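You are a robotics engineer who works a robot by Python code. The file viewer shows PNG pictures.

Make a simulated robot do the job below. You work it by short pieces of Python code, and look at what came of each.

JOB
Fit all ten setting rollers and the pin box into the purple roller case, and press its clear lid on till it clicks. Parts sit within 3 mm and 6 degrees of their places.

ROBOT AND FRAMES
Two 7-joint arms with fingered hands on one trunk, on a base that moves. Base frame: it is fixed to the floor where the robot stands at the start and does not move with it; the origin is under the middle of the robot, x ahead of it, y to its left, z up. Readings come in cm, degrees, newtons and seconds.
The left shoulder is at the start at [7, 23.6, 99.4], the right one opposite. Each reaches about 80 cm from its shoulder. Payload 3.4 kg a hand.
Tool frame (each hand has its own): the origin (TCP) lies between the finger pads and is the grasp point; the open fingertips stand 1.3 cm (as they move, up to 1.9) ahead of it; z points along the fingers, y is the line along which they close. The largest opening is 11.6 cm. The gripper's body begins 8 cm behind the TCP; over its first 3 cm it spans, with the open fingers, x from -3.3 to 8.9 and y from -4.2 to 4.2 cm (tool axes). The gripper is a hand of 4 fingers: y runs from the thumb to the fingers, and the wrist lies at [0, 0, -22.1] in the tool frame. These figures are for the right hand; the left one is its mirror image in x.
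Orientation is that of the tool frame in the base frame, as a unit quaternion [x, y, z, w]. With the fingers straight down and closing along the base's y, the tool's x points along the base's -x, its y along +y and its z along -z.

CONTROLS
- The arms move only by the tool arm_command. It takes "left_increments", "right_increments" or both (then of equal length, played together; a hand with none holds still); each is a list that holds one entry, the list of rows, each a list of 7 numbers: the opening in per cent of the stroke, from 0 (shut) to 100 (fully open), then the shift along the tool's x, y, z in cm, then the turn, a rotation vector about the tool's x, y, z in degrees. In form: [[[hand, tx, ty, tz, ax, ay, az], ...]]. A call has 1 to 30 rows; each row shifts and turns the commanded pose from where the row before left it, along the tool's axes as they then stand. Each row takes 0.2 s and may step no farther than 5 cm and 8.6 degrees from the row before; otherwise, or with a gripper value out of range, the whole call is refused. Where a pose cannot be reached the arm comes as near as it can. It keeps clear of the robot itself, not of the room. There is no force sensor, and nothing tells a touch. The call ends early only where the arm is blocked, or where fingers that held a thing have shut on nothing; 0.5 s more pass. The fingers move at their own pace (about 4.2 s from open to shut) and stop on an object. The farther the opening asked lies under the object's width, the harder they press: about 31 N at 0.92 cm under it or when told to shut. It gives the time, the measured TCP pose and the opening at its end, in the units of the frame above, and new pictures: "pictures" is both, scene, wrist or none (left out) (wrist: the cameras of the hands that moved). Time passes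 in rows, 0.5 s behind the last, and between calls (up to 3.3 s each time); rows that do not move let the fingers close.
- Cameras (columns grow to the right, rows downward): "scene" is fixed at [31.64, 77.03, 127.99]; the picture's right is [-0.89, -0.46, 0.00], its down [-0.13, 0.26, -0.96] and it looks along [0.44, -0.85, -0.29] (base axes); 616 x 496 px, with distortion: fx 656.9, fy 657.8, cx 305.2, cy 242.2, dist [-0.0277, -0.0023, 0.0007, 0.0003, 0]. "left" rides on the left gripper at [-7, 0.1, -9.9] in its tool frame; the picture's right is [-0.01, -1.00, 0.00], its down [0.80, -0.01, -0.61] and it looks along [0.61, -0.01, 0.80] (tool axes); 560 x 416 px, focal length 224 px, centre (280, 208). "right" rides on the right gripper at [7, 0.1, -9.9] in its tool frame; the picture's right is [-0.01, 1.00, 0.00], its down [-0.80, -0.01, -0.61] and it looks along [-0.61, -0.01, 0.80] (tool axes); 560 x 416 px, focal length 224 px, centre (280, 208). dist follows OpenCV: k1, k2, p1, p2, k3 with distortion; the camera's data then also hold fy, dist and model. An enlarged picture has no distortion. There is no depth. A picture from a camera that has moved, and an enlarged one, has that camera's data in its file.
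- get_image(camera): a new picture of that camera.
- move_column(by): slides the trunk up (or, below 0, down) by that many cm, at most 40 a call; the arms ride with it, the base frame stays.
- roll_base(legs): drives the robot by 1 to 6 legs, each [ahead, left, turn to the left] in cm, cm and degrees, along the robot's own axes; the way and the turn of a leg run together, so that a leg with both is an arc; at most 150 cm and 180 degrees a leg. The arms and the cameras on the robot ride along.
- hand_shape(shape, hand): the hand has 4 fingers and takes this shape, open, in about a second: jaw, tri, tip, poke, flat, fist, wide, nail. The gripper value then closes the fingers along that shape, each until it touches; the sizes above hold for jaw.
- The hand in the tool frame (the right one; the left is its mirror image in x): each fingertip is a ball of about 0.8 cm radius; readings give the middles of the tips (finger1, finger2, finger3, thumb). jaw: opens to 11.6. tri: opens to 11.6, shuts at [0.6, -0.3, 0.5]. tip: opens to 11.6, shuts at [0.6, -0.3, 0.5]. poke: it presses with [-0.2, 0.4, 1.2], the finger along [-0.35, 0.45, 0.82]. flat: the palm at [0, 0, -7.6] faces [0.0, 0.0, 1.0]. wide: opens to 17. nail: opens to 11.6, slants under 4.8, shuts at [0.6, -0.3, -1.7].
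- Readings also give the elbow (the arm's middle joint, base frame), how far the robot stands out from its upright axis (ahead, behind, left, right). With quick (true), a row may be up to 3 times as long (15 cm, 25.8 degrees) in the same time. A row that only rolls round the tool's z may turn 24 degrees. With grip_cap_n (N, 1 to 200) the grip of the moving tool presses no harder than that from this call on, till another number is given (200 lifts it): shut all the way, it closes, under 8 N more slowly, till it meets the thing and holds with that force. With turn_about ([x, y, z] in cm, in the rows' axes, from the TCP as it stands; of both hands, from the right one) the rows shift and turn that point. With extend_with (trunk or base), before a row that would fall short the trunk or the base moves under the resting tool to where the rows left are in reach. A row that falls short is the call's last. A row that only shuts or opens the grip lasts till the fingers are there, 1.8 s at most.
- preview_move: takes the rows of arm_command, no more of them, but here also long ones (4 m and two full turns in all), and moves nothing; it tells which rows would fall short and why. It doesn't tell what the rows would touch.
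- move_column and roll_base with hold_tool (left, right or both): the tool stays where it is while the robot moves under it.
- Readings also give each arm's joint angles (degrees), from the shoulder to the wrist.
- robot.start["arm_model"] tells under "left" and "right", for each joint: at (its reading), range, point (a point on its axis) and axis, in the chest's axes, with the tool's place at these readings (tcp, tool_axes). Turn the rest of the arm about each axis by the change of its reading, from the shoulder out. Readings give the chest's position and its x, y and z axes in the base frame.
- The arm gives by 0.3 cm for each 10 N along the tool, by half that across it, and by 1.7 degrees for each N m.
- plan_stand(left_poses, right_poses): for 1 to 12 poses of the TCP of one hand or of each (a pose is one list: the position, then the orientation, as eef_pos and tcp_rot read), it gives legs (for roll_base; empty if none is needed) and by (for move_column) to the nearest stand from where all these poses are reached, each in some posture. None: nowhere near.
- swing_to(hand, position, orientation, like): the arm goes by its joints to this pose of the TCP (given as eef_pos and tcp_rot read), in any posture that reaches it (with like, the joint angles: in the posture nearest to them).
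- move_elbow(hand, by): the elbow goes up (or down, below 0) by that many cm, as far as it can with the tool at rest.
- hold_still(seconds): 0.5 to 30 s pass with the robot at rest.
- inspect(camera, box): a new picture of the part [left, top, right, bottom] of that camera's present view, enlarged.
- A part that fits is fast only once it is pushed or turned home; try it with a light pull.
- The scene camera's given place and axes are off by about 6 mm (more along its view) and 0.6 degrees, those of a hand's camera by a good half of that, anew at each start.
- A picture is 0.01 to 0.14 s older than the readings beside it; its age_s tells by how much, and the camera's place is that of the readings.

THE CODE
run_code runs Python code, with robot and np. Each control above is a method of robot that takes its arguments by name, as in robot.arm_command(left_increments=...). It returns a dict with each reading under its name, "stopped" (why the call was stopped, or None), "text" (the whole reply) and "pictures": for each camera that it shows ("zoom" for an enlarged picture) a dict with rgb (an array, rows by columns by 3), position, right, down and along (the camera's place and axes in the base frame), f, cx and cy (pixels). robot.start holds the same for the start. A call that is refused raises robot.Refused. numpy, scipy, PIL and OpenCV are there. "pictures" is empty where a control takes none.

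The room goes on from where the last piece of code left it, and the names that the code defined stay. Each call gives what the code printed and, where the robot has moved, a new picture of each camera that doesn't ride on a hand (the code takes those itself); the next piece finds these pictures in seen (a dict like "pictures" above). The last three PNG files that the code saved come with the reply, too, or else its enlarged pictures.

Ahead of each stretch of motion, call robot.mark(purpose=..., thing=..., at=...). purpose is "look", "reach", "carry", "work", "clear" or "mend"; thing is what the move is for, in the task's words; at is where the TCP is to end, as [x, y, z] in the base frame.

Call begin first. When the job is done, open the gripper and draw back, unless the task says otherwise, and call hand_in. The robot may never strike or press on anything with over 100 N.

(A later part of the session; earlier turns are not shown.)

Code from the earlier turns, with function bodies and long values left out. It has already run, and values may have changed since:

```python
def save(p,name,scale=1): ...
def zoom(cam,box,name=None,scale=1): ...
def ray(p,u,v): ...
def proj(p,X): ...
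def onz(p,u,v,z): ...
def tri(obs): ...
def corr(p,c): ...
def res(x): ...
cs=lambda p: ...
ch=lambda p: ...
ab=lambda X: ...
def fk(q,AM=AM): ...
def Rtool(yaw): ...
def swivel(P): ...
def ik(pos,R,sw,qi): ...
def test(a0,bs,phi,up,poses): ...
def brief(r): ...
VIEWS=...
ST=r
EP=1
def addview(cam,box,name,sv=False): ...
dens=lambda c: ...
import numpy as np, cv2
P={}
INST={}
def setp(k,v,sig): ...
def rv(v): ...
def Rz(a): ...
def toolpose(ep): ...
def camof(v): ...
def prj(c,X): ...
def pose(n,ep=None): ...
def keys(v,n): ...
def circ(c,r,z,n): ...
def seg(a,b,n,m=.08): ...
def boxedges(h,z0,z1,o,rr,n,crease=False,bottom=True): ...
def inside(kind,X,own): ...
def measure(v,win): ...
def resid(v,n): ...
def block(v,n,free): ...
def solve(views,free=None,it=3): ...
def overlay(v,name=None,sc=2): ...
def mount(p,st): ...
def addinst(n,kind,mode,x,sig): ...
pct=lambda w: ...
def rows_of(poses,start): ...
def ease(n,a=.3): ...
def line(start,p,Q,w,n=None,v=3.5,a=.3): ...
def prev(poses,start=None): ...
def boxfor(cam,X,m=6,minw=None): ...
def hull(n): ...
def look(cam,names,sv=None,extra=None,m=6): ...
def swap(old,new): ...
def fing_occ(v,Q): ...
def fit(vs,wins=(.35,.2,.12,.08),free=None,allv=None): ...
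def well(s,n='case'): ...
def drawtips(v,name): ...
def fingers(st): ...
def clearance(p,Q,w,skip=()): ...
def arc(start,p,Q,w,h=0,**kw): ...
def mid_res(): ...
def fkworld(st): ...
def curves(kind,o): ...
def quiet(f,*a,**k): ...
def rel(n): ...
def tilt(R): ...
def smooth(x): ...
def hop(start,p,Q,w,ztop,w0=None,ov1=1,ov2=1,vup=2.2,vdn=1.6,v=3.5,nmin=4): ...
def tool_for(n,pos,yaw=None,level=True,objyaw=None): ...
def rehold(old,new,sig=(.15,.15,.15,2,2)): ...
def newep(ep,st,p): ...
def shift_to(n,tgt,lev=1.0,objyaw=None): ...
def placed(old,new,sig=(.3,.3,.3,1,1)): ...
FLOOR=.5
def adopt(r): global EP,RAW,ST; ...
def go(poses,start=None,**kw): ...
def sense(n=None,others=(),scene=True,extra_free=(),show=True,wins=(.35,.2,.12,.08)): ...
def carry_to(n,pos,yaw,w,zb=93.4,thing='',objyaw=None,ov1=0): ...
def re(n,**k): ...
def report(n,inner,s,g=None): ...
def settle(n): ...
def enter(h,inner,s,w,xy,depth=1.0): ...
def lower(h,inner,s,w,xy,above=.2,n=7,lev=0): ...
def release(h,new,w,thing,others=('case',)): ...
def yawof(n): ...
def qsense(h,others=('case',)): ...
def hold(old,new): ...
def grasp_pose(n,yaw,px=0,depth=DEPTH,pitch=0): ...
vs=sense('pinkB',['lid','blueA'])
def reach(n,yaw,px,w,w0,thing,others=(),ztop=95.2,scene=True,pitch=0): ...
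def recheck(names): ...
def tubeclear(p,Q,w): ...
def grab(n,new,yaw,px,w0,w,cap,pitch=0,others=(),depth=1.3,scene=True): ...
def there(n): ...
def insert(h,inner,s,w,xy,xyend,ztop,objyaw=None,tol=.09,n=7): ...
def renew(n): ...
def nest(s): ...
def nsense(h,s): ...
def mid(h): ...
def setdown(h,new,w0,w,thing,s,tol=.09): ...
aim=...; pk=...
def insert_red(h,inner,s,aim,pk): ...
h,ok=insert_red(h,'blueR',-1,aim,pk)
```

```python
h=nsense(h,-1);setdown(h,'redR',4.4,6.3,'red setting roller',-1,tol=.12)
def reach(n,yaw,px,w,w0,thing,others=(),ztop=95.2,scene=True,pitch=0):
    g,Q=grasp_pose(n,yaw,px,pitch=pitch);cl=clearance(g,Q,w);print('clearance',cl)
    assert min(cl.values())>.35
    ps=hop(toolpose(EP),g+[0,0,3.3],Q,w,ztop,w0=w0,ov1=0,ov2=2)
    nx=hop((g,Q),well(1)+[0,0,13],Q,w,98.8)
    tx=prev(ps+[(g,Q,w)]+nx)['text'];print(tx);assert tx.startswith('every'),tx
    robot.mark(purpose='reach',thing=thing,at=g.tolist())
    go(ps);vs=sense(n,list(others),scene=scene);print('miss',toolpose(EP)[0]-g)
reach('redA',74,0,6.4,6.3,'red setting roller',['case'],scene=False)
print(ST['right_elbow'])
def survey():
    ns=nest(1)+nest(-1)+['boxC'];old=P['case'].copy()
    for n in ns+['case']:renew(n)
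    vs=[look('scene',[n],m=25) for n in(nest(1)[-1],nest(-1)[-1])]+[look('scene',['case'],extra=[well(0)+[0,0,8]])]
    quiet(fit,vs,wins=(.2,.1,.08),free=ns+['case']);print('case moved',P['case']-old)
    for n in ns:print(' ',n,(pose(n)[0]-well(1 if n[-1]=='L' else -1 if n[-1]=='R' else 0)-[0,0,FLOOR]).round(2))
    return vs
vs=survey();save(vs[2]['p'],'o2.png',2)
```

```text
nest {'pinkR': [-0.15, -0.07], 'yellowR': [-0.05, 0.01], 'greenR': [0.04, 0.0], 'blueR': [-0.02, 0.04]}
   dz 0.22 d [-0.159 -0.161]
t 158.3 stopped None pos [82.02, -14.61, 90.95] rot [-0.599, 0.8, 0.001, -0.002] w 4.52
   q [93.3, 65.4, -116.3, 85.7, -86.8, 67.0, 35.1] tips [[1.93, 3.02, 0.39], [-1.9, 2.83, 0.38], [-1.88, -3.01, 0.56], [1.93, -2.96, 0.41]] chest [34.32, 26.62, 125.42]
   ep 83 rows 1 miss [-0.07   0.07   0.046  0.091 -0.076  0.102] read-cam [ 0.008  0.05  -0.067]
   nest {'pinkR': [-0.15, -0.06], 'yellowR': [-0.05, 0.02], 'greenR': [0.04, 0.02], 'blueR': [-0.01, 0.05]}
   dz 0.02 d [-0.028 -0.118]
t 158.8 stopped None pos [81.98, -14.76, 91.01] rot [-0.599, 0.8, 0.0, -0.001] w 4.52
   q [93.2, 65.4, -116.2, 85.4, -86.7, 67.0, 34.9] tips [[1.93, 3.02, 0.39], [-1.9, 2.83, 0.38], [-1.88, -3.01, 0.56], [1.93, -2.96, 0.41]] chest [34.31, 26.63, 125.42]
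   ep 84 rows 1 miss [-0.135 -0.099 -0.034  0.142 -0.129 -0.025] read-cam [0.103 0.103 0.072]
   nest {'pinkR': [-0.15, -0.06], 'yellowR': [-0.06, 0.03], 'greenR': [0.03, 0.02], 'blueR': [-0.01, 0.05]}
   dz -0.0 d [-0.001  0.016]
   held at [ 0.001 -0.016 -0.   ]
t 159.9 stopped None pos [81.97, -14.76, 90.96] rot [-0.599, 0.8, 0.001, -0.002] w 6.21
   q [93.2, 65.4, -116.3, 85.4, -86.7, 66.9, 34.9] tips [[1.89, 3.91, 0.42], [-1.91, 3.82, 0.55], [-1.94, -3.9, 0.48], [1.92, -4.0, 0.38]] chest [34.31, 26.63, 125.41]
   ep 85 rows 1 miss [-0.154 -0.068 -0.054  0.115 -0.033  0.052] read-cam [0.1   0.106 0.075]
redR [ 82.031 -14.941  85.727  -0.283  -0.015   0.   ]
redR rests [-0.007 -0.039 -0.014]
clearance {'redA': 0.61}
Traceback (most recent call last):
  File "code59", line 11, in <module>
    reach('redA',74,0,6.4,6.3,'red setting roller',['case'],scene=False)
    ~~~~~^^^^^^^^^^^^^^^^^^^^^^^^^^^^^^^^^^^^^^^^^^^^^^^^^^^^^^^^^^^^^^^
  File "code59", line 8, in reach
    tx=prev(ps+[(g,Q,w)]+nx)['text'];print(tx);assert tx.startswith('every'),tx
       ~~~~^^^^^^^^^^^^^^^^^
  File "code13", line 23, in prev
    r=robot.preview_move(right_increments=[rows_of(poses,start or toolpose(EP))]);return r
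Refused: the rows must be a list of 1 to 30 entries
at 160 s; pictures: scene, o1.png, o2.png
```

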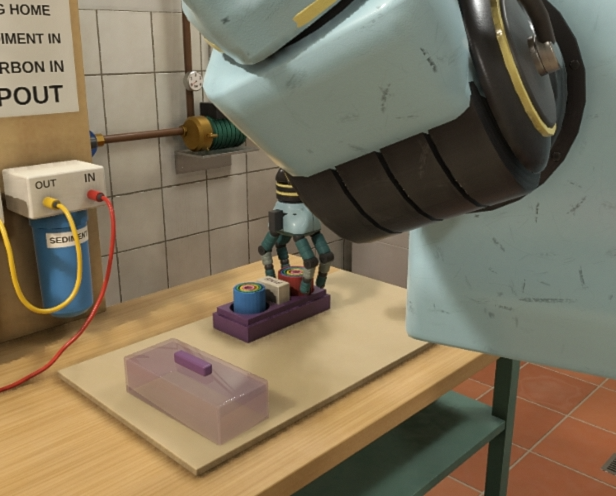

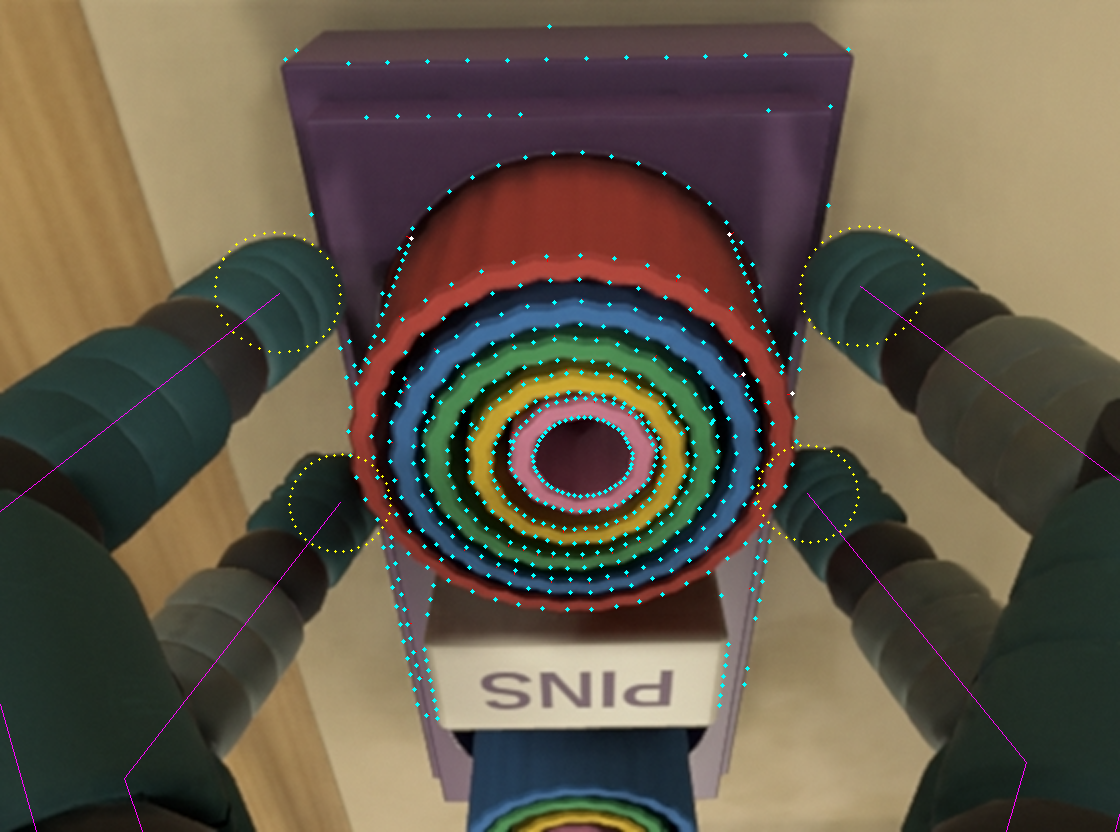

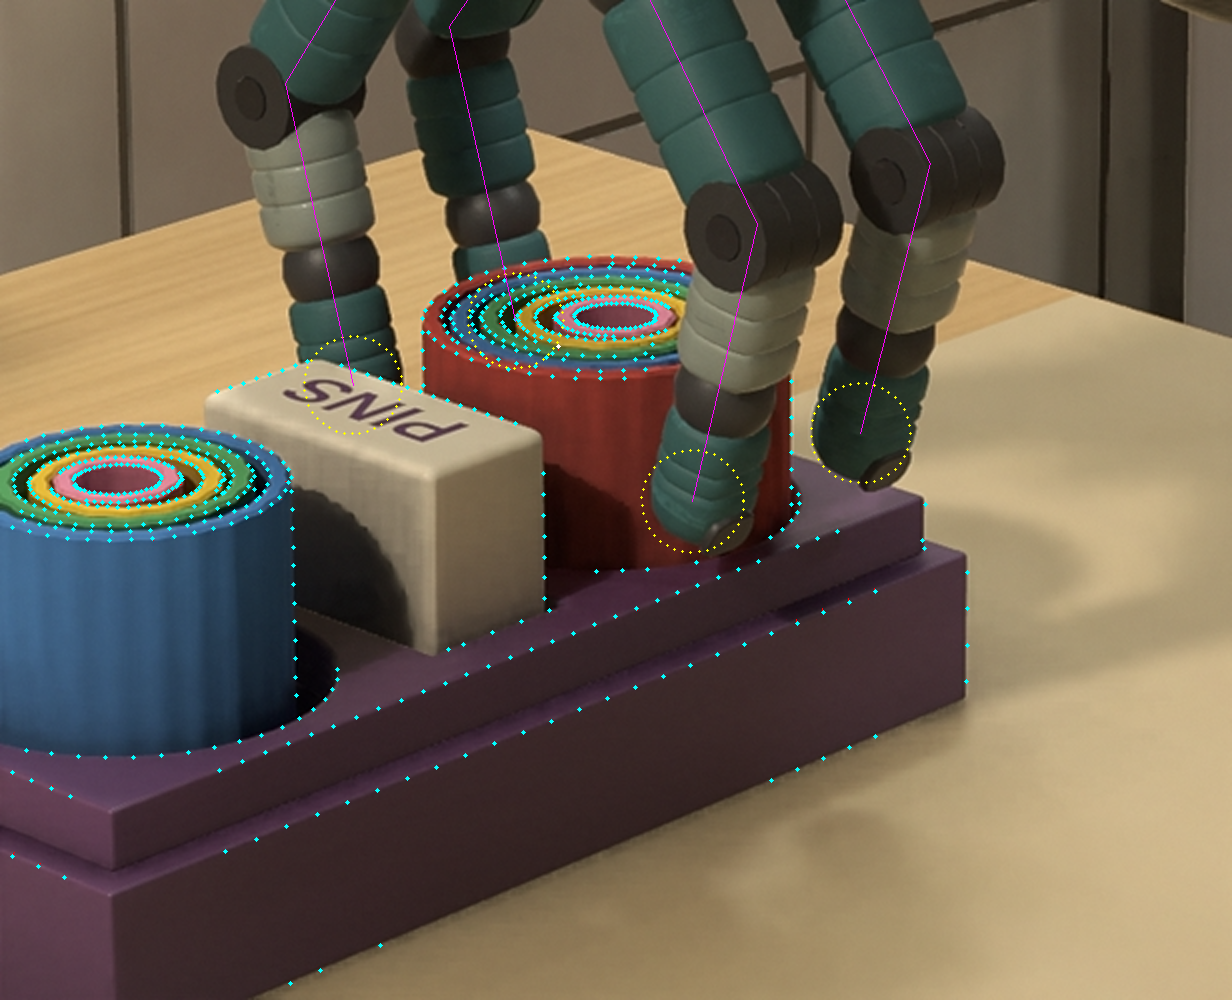

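```python
g,Q=grasp_pose('redA',74)
ps=hop(toolpose(EP),g+[0,0,3.3],Q,6.4,95.2,w0=6.3,ov1=0,ov2=2);nx=hop((g,Q),well(1)+[0,0,13],Q,6.4,98.8)
tx=prev(ps+[(g,Q,6.4)]+nx[::2])['text'];print(tx);assert tx.startswith('every')
robot.mark(purpose='reach',thing='red setting roller',at=g.tolist())
go(ps);vs=sense('redA',['case'],scene=False);print('miss',toolpose(EP)[0]-g,there('redA'))
def survey():
    ns=nest(1)+nest(-1)+['boxC'];old=P['case'].copy()
    for n in ns+['case']:renew(n)
    vs=[look('scene',[n],m=25) for n in(nest(1)[-1],nest(-1)[-1])]+[look('scene',['case'],extra=[well(0)+[0,0,8]])]
    quiet(fit,vs,wins=(.2,.1,.08),free=ns+['case']);print('case moved',P['case']-old)
    for n in ns:print(' ',n,(pose(n)[0]-well(1 if n[-1]=='L' else -1 if n[-1]=='R' else 0)-[0,0,FLOOR]).round(2))
    return vs
CASE0=P['case'].copy()
vs=survey();save(vs[2]['p'],'o2.png',2)
```

```text
every row is in reach
right fingertips at the last pose, as now bent (base frame): [[80.5, -5.7, 98.2], [81.6, -2.0, 98.1], [89.1, -4.2, 98.1], [88.0, -7.8, 98.2]]
t 162.8 stopped None pos [61.7, -23.03, 94.21] rot [-0.604, 0.797, -0.002, 0.002] w 6.31
   q [101.1, 115.7, -114.7, 118.9, -101.5, 79.3, 20.7] tips [[1.89, 3.91, 0.42], [-1.91, 3.82, 0.55], [-1.91, -3.99, 0.44], [1.79, -3.96, 0.39]] chest [34.11, 26.47, 125.38]
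   ep 86 rows 12 miss [-0.035  0.072  0.289  0.037 -0.397  0.198] read-cam [-0.068 -0.032 -0.078]
   r86_300 {'redA': (150, 0.36)}
   r86_301 {'redA': (150, 0.26), 'redR': (6, 0.15), 'case': (4, 0.45)}
  ep [-0.08  -0.067 -0.067 -0.125  0.096  0.097] redA [ 61.803 -23.07    0.   ] None
miss [-0.115  0.005  3.522] True
case moved [-0.006 -0.009 -0.037]
  pinkL [ 0.14  0.02 -0.  ]
  yellowL [-0.02  0.02  0.01]
  greenL [0.05 0.01 0.01]
  blueL [-0.03  0.03 -0.  ]
  pinkR [-0.14 -0.05 -0.  ]
  yellowR [-0.05  0.04 -0.  ]
  greenR [0.04 0.05 0.  ]
  blueR [-0.    0.07  0.01]
  redR [ 0.   -0.02 -0.01]
  boxC [0.03 0.03 0.  ]
at 163 s; pictures: scene, o1.png, o2.png
```

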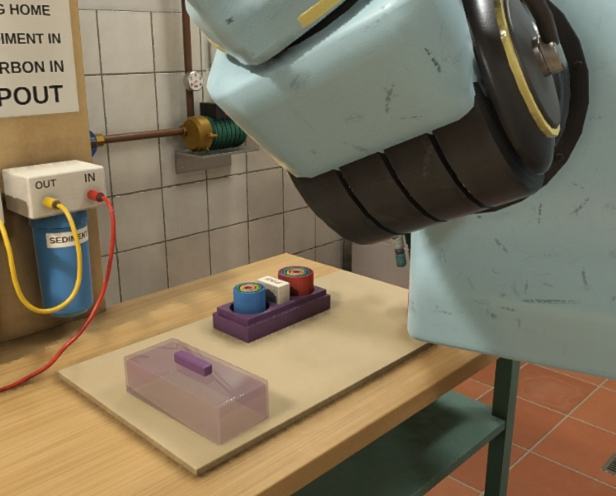

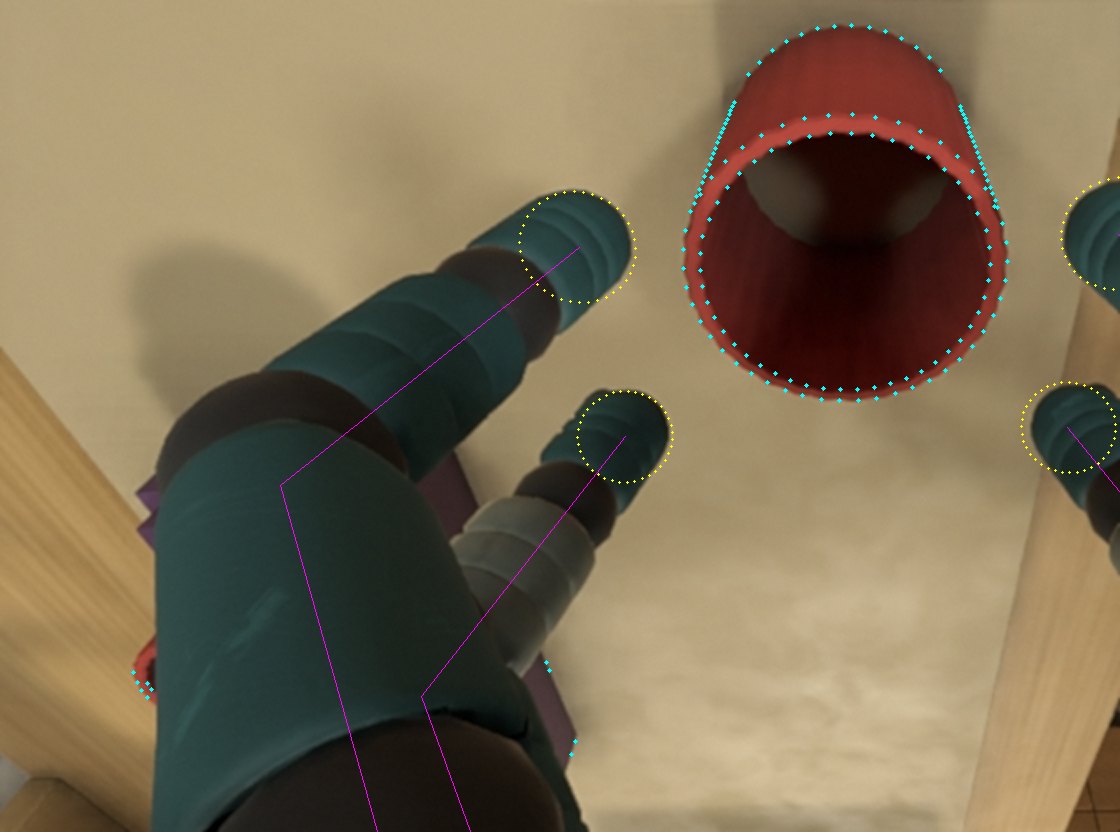

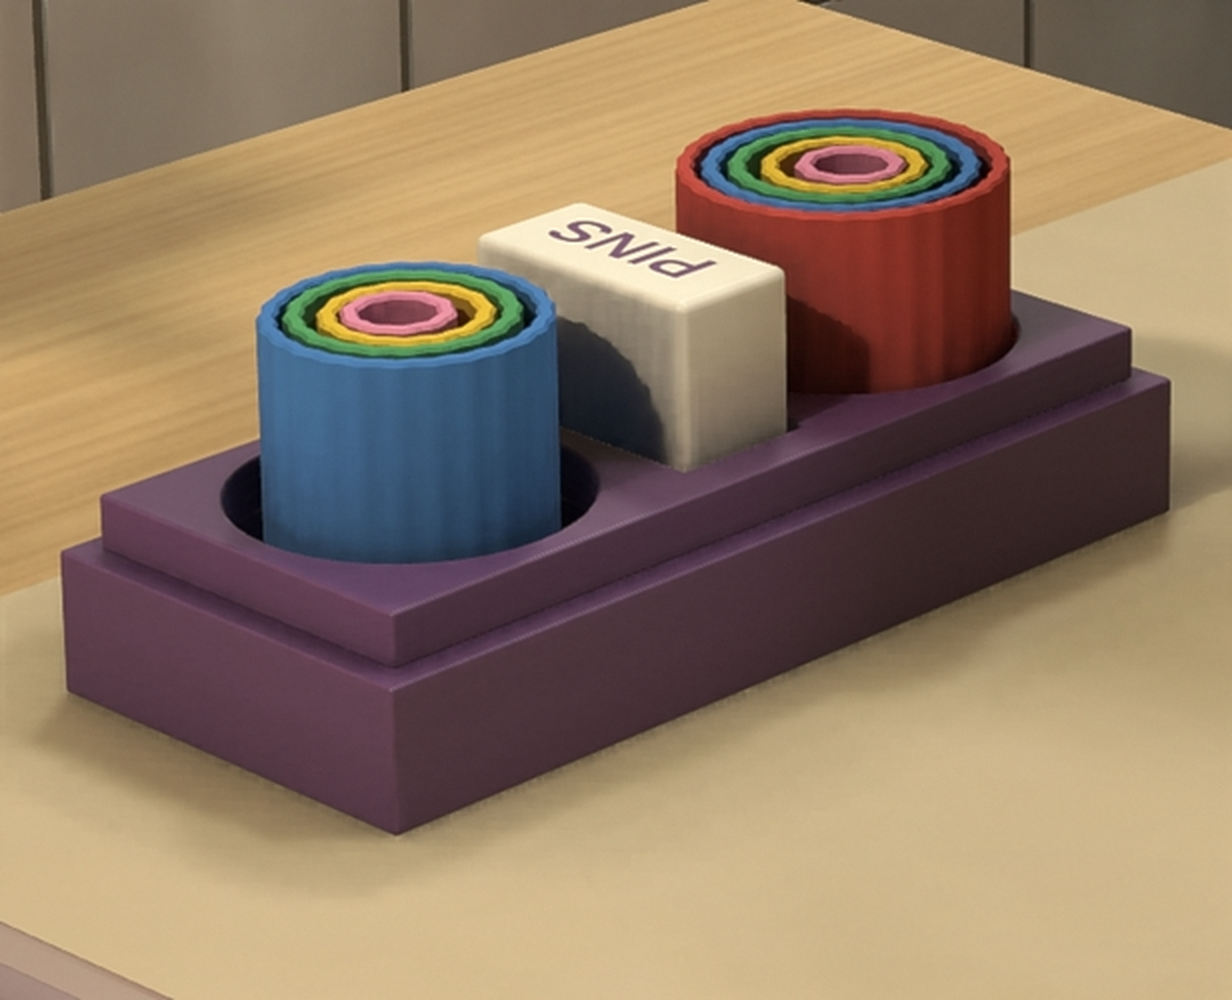

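```python
P['case'][:]=CASE0
if grab('redA','rAh',74,0,6.4,4.4,8,0,['case'],scene=False):
    pk=pose('blueL')[0];aim=pk+.3*(well(1)-pk);aim[2]=pk[2]
    g=carry_to('rAh',aim+[0,0,6.29+.8],74,4.4,thing='red setting roller',ov1=3)
    h=qsense('rAh');report(h,'blueL',1,g)
```

```text
t 165.3 stopped None pos [61.59, -23.11, 90.56] rot [-0.6, 0.8, 0.001, 0.0] w 4.5
   q [98.9, 112.5, -120.0, 115.7, -103.0, 72.0, 22.0] tips [[1.86, 2.99, 0.55], [-1.89, 3.1, 0.47], [-1.9, -2.97, 0.58], [1.8, -2.99, 0.5]] chest [34.11, 26.48, 125.37]
   ep 87 rows 5 miss [-0.115  0.049 -0.247  0.088 -0.073 -0.111] read-cam [-0.098 -0.09   0.107]
   r87_305 {'rAh': (126, 0.41)}
   r87_306 {'rAh': (126, 0.34), 'redR': (19, 0.29), 'greenR': (17, 0.19), 'yellowR': (10, 0.22), 'blueR': (15, 0.34), 'case': (25, 0.84)}
  ep [-0.027 -0.085  0.065 -0.013  0.039 -0.169] rAh [  0.053  -0.011  -5.298  -0.282  -0.528 -73.814] [0.017 0.016 0.02  0.193 0.172 0.01 ]
miss by sight [-0.142 -0.036 -0.181] moved [-0.113  0.019 -0.02 ] [-0.454 -0.503]
t 169.2 stopped None pos [84.97, -4.74, 98.24] rot [-0.604, 0.797, -0.001, -0.008] w 4.52
   q [98.1, 55.1, -109.5, 89.5, -85.4, 78.0, 48.4] tips [[1.87, 3.08, 0.51], [-1.89, 3.1, 0.47], [-1.9, -2.97, 0.58], [1.92, -2.94, 0.47]] chest [34.39, 26.78, 125.3]
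   ep 88 rows 16 miss [ 0.101  0.057  0.001 -0.172  0.22   0.268] read-cam [-0.03   0.077  0.112]
   in hand [  0.027   0.04   -5.314   0.244  -0.221 -73.814] fit [(124, 0.45), (124, 0.46), (116, 0.32)] case [0.22, 0.21, 0.54]
bottom-well [0.03  0.162 7.165] tilt [0.798 0.254] | vs inner top [0.063 0.142] gap 0.89 | inner-well [-0.033  0.02  -0.001] tilt [-0.003  0.003] | miss [0.128 0.168 0.091]
at 169 s; pictures: scene, o1.png, o2.png
```

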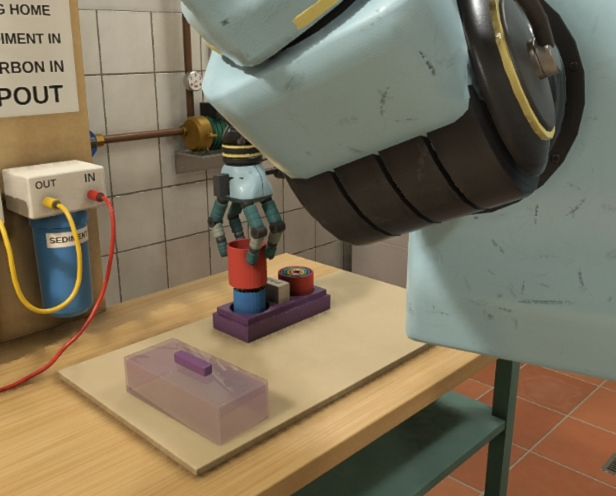

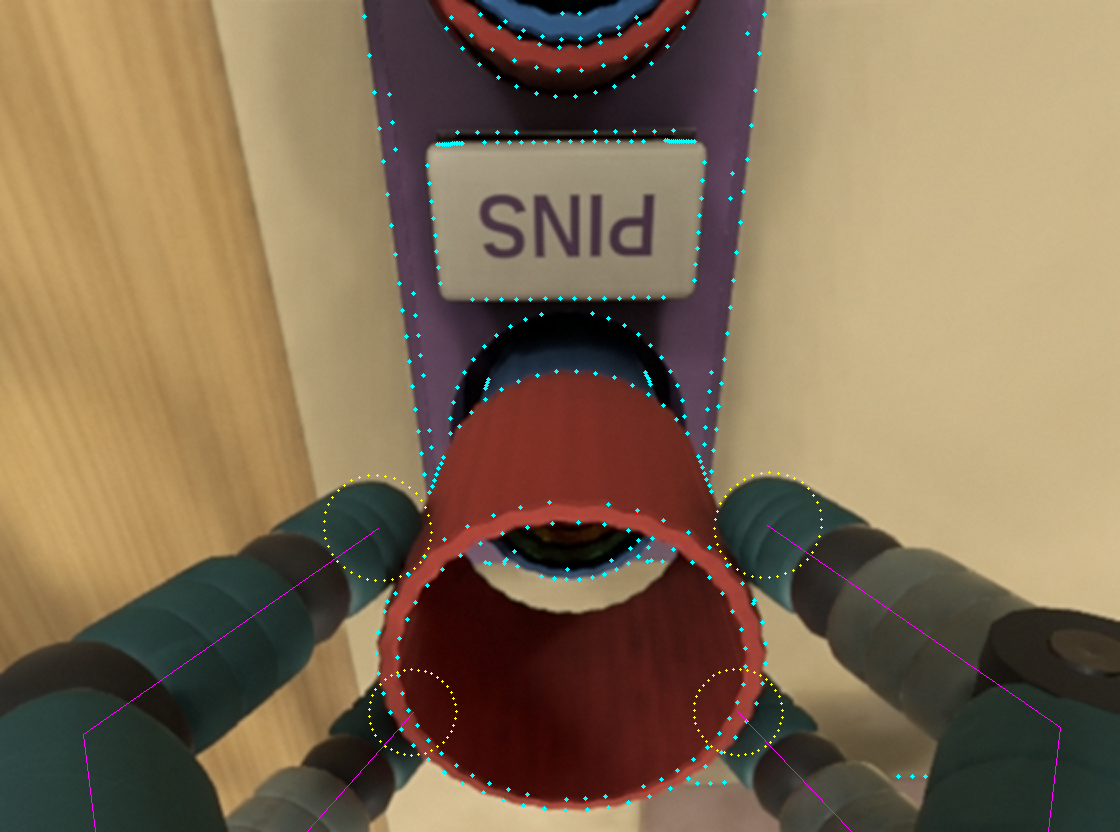

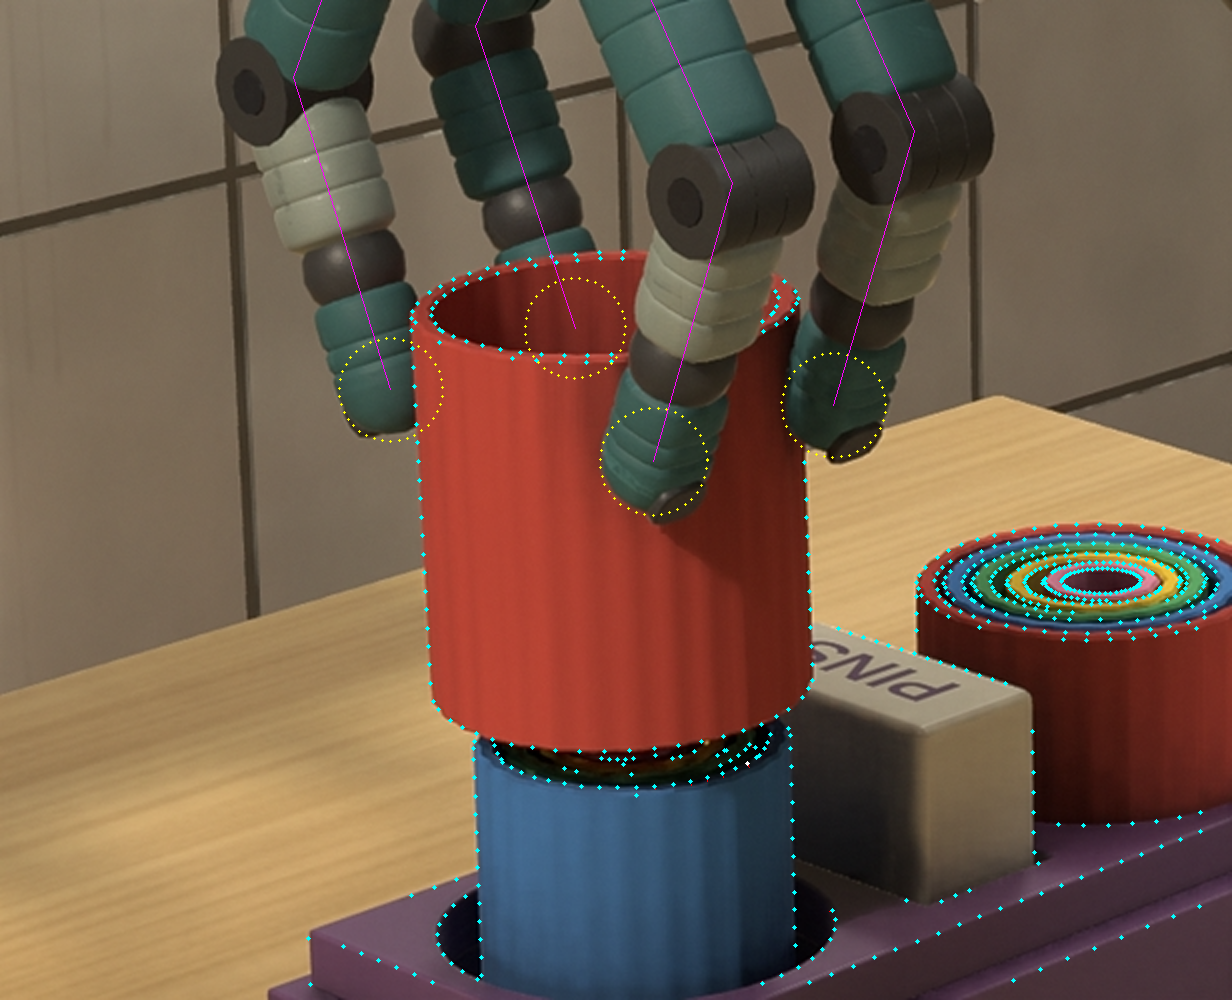

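```python
h,ok=insert_red(h,'blueL',1,aim,pk);print(ok)
if ok:
    h=nsense(h,1);setdown(h,'redL',4.4,6.3,'red setting roller',1,tol=.13)
vl=look('scene',['lid'],'o3.png',m=8)
```

```text
t 170.2 stopped None pos [84.96, -4.96, 97.69] rot [-0.604, 0.797, -0.001, -0.003] w 4.52
   q [97.5, 55.8, -109.7, 89.9, -85.9, 76.9, 48.2] tips [[1.95, 2.95, 0.41], [-1.89, 3.1, 0.47], [-1.9, -2.97, 0.58], [1.94, -2.98, 0.37]] chest [34.39, 26.78, 125.3]
   ep 89 rows 2 miss [ 0.089 -0.08  -0.016  0.013  0.038  0.071] read-cam [-0.06  -0.033 -0.036]
   in hand [  0.043   0.033  -5.304   0.124  -0.375 -73.814] fit [(124, 0.47), (125, 0.43), (118, 0.33)] case [0.32, 0.28, 0.46]
bottom-well [ 0.008 -0.065  6.638] tilt [ 0.182 -0.097] | vs inner top [ 0.041 -0.085] gap 0.37 | inner-well [-0.033  0.02  -0.001] tilt [-0.003  0.003] | miss [ 0.022 -0.119 -0.061]
t 171.5 stopped None pos [84.93, -4.85, 96.47] rot [-0.604, 0.797, -0.001, -0.004] w 4.51
   q [96.2, 55.3, -110.0, 89.3, -86.5, 75.5, 48.3] tips [[1.95, 2.95, 0.41], [-1.89, 2.99, 0.54], [-1.9, -2.97, 0.58], [1.94, -2.98, 0.37]] chest [34.39, 26.78, 125.3]
   ep 90 rows 3 miss [-0.014  0.002  0.01  -0.05   0.051 -0.001] read-cam [ 0.013  0.06  -0.072]
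   in hand [ -0.036  -0.004  -5.288  -0.118   0.545 -73.814] fit [(126, 0.42), (125, 0.4), (118, 0.31)] case [0.36, 0.23, 0.5]
bottom-well [ 0.028 -0.064  5.464] tilt [0.193 0.878] | vs inner top [ 0.063 -0.071] gap -0.81 | inner-well [-0.033  0.02  -0.001] tilt [-0.003  0.003] | miss [ 0.027  0.034 -0.041]
t 172.7 stopped None pos [84.84, -4.93, 94.39] rot [-0.604, 0.797, -0.001, -0.004] w 4.46
   q [93.9, 54.6, -110.5, 88.2, -87.4, 73.1, 48.1] tips [[1.81, 3.11, 0.49], [-1.93, 3.1, 0.45], [-1.9, -2.97, 0.58], [1.82, -2.94, 0.36]] chest [34.39, 26.78, 125.3]
   ep 91 rows 3 miss [-0.005 -0.246  0.043 -0.043  0.032 -0.047] read-cam [-0.091  0.143 -0.131]
   in hand [  0.008   0.007  -5.322   0.021   0.041 -73.814] fit [(120, 0.5), (119, 0.44), (114, 0.34)] case [0.34, 0.33, 0.52]
bottom-well [ 0.022 -0.076  3.453] tilt [0.235 0.327] | vs inner top [ 0.066 -0.08 ] gap -2.82 | inner-well [-0.033  0.02  -0.001] tilt [-0.003  0.003] | miss [ 0.019 -0.111  0.036]
t 173.8 stopped None pos [84.94, -4.81, 94.57] rot [-0.604, 0.797, -0.001, -0.004] w 4.54
   q [93.9, 54.6, -110.4, 88.5, -87.5, 73.1, 48.4] tips [[1.87, 3.04, 0.38], [-1.9, 2.97, 0.34], [-1.9, -2.97, 0.58], [1.86, -3.16, 0.42]] chest [34.39, 26.78, 125.3]
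   ep 92 rows 2 miss [ 0.13   0.051 -0.08  -0.062 -0.019 -0.077] read-cam [-0.126  0.013  0.138]
   in hand [  0.066   0.005  -5.306   0.123  -0.65  -73.814] fit [(124, 0.5), (125, 0.44), (117, 0.36)] case [0.33, 0.22, 0.51]
bottom-well [-0.017  0.086  3.491] tilt [ 0.151 -0.359] | vs inner top [0.023 0.049] gap -2.78 | inner-well [-0.033  0.02  -0.001] tilt [-0.003  0.003] | miss [-0.037  0.043  0.025]
t 175.0 stopped None pos [84.78, -4.85, 93.28] rot [-0.604, 0.797, -0.001, -0.004] w 4.51
   q [93.6, 53.9, -112.4, 87.9, -87.3, 70.9, 48.4] tips [[1.87, 3.04, 0.38], [-1.9, 2.97, 0.34], [-1.9, -2.97, 0.58], [1.86, -3.06, 0.47]] chest [34.25, 26.64, 125.41]
   ep 93 rows 3 miss [-0.044  0.068 -0.045 -0.065 -0.05  -0.042] read-cam [-0.086 -0.027  0.028]
   in hand [ -0.009   0.008  -5.279  -0.018   0.167 -73.814] fit [(113, 0.6), (113, 0.53), (86, 0.38)] case [0.17, 0.23, 0.52]
bottom-well [-0.126  0.026  2.275] tilt [0.241 0.428] | vs inner top [-0.076  0.036] gap -4.00 | inner-well [-0.033  0.02  -0.001] tilt [-0.003  0.003] | miss [-0.097  0.069 -0.004]
t 176.5 stopped None pos [85.07, -4.98, 91.24] rot [-0.604, 0.797, -0.001, -0.004] w 4.53
   q [90.9, 52.6, -112.8, 85.6, -87.9, 68.4, 47.7] tips [[1.87, 3.04, 0.38], [-1.93, 3.08, 0.42], [-1.9, -2.97, 0.58], [1.85, -3.02, 0.37]] chest [34.25, 26.64, 125.41]
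   ep 94 rows 4 miss [ 0.122 -0.051 -0.323 -0.077 -0.069 -0.067] read-cam [ 0.009 -0.081  0.245]
   in hand [  0.041   0.022  -5.3     0.223  -0.537 -73.814] fit [(102, 0.47), (103, 0.45), (76, 0.29)] case [0.27, 0.31, 0.49]
bottom-well [ 0.063 -0.058  0.128] tilt [ 0.306 -0.148] | vs inner top [ 0.129 -0.094] gap -6.14 | inner-well [-0.033  0.02  -0.001] tilt [-0.003  0.003] | miss [ 0.066 -0.095 -0.151]
True
   nest {'pinkL': [0.13, 0.0], 'yellowL': [-0.01, -0.01], 'greenL': [0.08, -0.05], 'blueL': [-0.03, -0.01]}
   dz 0.12 d [-0.097  0.086]
t 177.3 stopped None pos [84.8, -4.93, 91.09] rot [-0.604, 0.797, -0.001, -0.004] w 4.52
   q [90.8, 52.6, -112.8, 85.6, -88.0, 68.3, 47.8] tips [[1.91, 3.09, 0.37], [-1.87, 3.07, 0.57], [-1.9, -2.97, 0.58], [1.75, -3.07, 0.3]] chest [34.26, 26.64, 125.41]
   ep 95 rows 1 miss [-0.113 -0.093  0.047  0.13  -0.068  0.163] read-cam [-0.027  0.046 -0.028]
   nest {'pinkL': [0.13, 0.01], 'yellowL': [-0.02, -0.01], 'greenL': [0.07, -0.05], 'blueL': [-0.03, -0.0]}
   dz 0.04 d [-0.062  0.047]
   held at [ 0.062 -0.047  0.041]
t 178.3 stopped None pos [84.8, -4.93, 91.1] rot [-0.604, 0.797, -0.001, -0.004] w 6.18
   q [90.8, 52.6, -112.8, 85.6, -88.0, 68.3, 47.8] tips [[1.9, 3.85, 0.39], [-1.83, 3.87, 0.43], [-1.87, -3.83, 0.51], [1.77, -3.93, 0.44]] chest [34.25, 26.64, 125.41]
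   ep 96 rows 1 miss [-0.162 -0.044  0.052  0.119 -0.064  0.075] read-cam [-0.027  0.046 -0.028]
redL [84.972 -4.977 85.726 -0.335 -0.064  0.   ]
redL rests [ 0.058 -0.065 -0.016]
at 178 s; pictures: scene, o1.png, o2.png, o3.png
```

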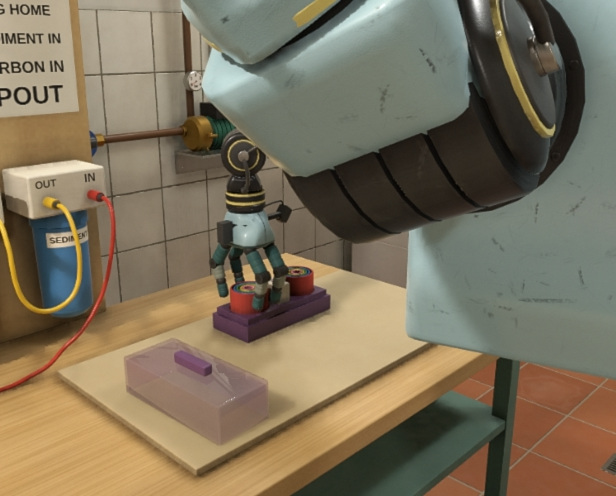

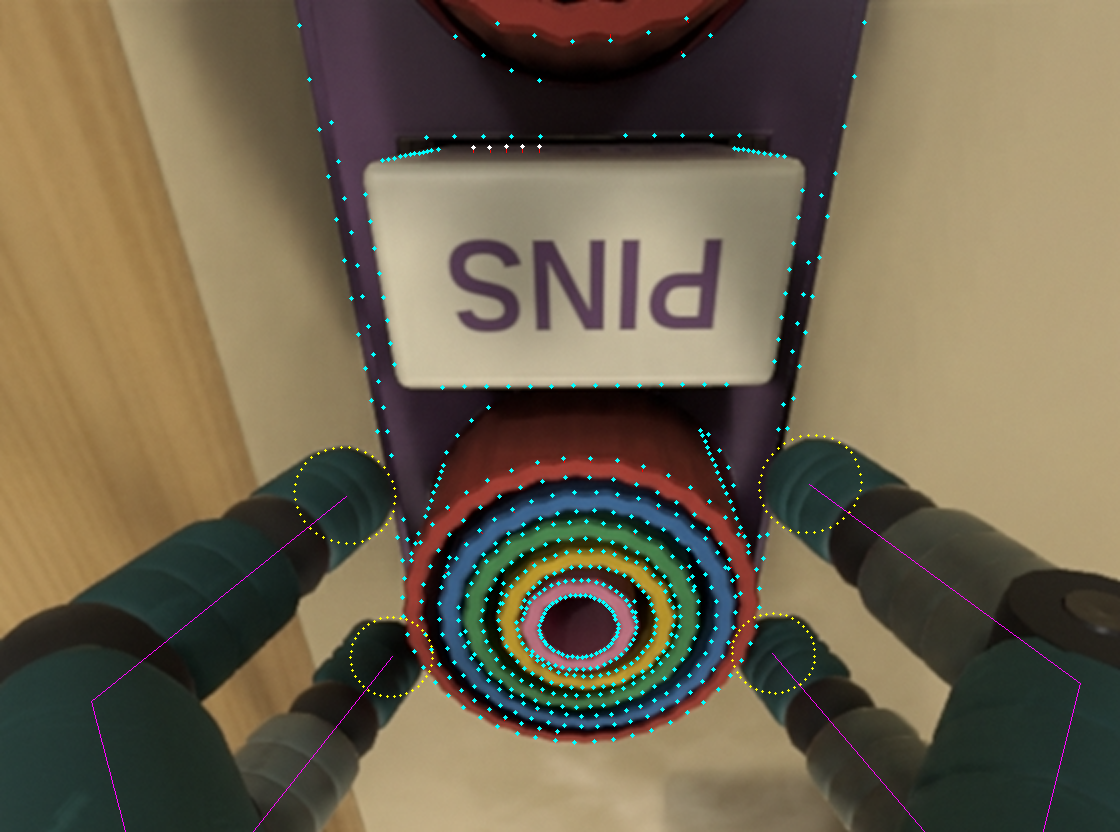

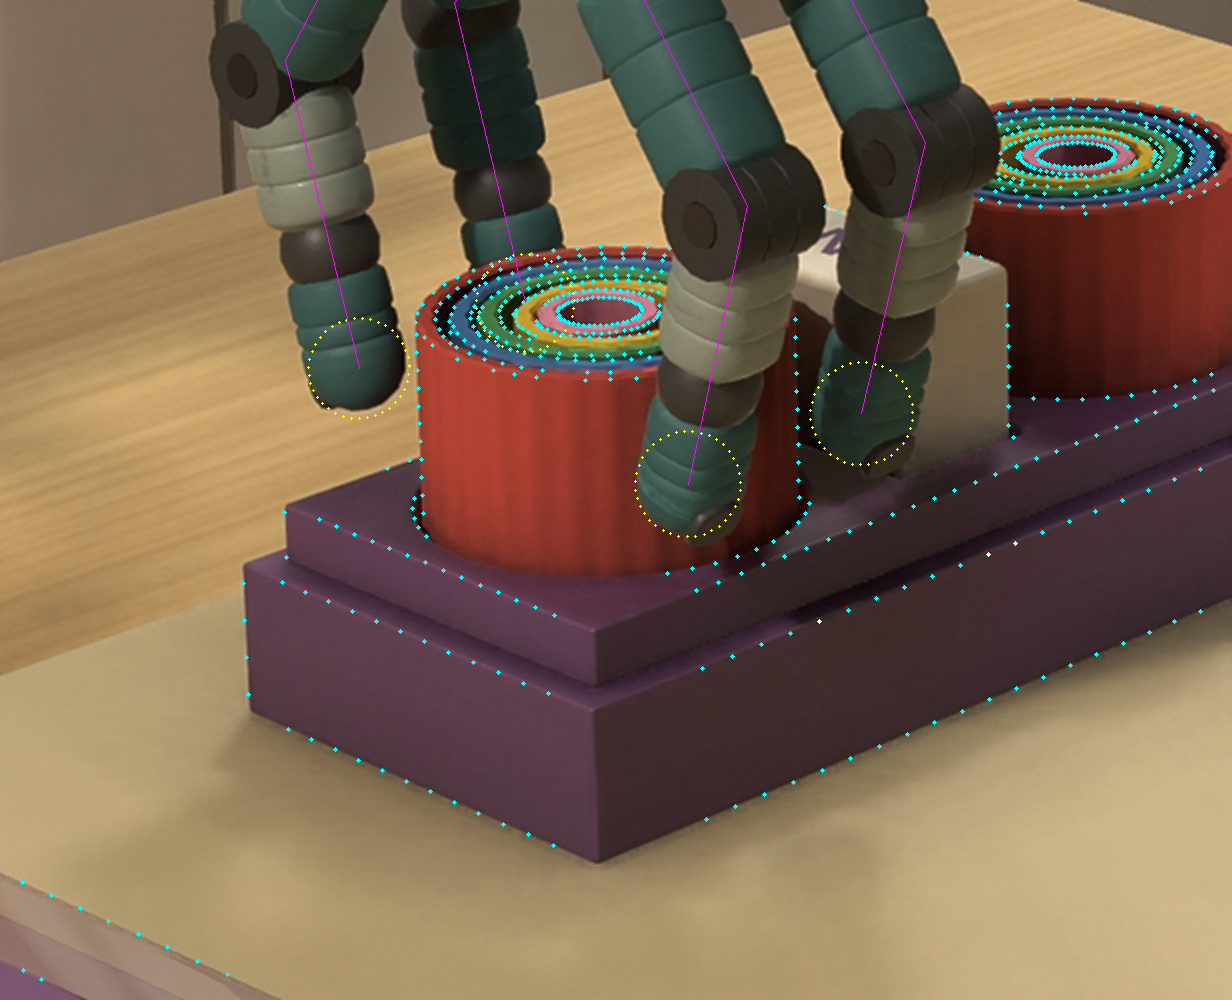

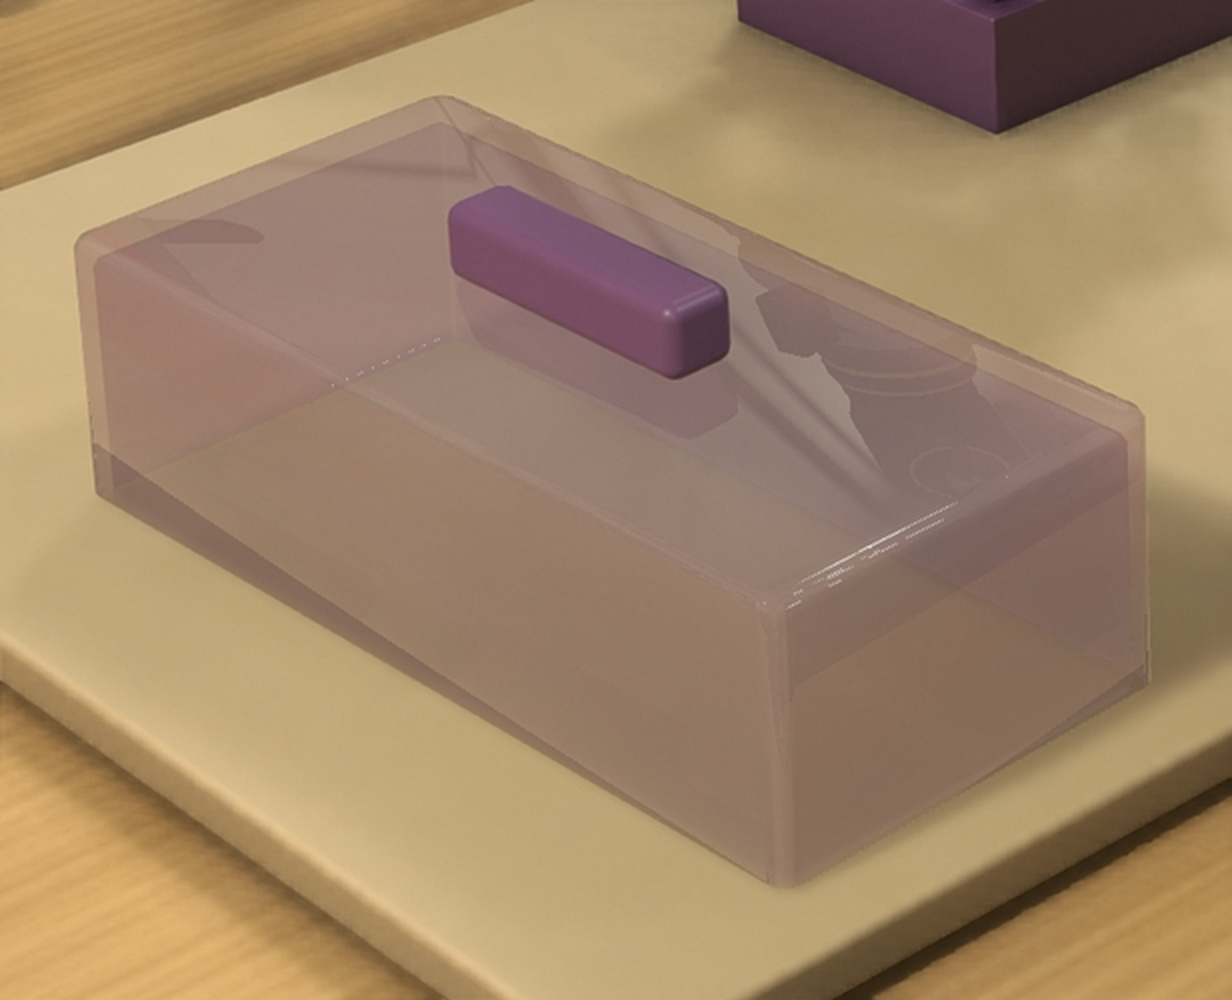

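```python
_curves1=curves
def lidedges(a,b,h,rr,o,n=(28,14,8)):
    out=[];c=np.array([0,0,h/2]);hh=np.array([a,b,h/2]);E=np.eye(3)
    for k in range(3):
        i,j=(k+1)%3,(k+2)%3
        for si in(-1,1):
            for sj in(-1,1):
                d=si*E[i]+sj*E[j];r=0 if d[2]<0 else rr
                m=c+si*(hh[i]-r)*E[i]+sj*(hh[j]-r)*E[j];fi=si*(o[i]-c[i])>hh[i];fj=sj*(o[j]-c[j])>hh[j]
                nn=np.cross(E[k],o-m);nn/=np.linalg.norm(nn)
                if nn@d<0:nn=-nn
                m=m+r*nn;X,T=seg(m-hh[k]*E[k],m+hh[k]*E[k],n[k],(.04,.08,.14)[k])
                out.append((X,T,np.tile(-nn,(len(X),1)),np.full(len(X),fi!=fj),np.full(len(X),0)))
    return out
def curves(kind,o):
    if kind!='lid':return _curves1(kind,o)
    a,b,h,ha,hb,hh=P['ldim'];out=lidedges(a,b,h,P['Rlid'][0],o)+boxedges((ha,hb),h+P['Rlid'][2],h+hh,o,P['Rlid'][1],(16,5,4))
    return [np.concatenate(z) for z in zip(*out)]
_keys=keys
def keys(v,n):return _keys(v,n)+(['Rlid'] if INST[n]['kind']=='lid' else [])
setp('Rlid',[.4,.25,0],[.15,.1,.1]);print(P['ldim'],P['lid'])
setp('ldim',[9.25,4.1,5.1,3.2,.65,1.3],.3)
LV=[v for v in VIEWS if 'lid' in v['inst'] and (v is vl or v['name'] in('s_lid','r_lid','r1_rol','r1_lid','r27_90','r28_93','r41_134','r50_164','r3_18','s27_91','s41_135','s66_226') or v['name'].startswith('r66'))]
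for win in(.2,.15,.1,.08):
    for v in LV:measure(v,{'lid':win,'*':.08})
    sd=solve(LV,['lid','ldim','Rlid'])
print(P['ldim'],P['Rlid'],P['lid'],sd)
print([(v['name'],len(v['m']['lid'][0]),round(float(np.median(abs(resid(v,'lid')))),2)) for v in LV if 'lid' in v['m']])
V={v['name']:v for v in VIEWS}
overlay(vl,'o1.png');overlay(V['r1_lid'],'o2.png');overlay(V['r27_90'],'o3.png');
```

```text
[9.042 4.068 4.978 3.133 0.659 1.406] [ 78.369  18.327 -14.294]
[9.221 4.007 5.034 2.966 0.682 1.337] [ 0.27   0.257 -0.021] [ 78.538  18.279 -14.228] {'lid': array([0.01 , 0.009, 0.12 ]), 'ldim': array([0.016, 0.015, 0.026, 0.022, 0.03 , 0.04 ]), 'Rlid': array([0.058, 0.08 , 0.039])}
[('s_lid', 128, 0.27), ('r_lid', 97, 0.1), ('r1_rol', 89, 0.26), ('r1_lid', 113, 0.28), ('r3_18', 10, 0.27), ('r27_90', 81, 0.19), ('s27_91', 35, 0.25), ('r28_93', 63, 0.34), ('r41_134', 44, 0.17), ('s41_135', 70, 0.11), ('r50_164', 62, 0.29), ('r66_225', 17, 0.52), ('s66_226', 35, 0.31), ('r66_231', 17, 0.52), ('s96_337', 150, 0.23)]
at 178 s; pictures: o1.png, o2.png, o3.png
```

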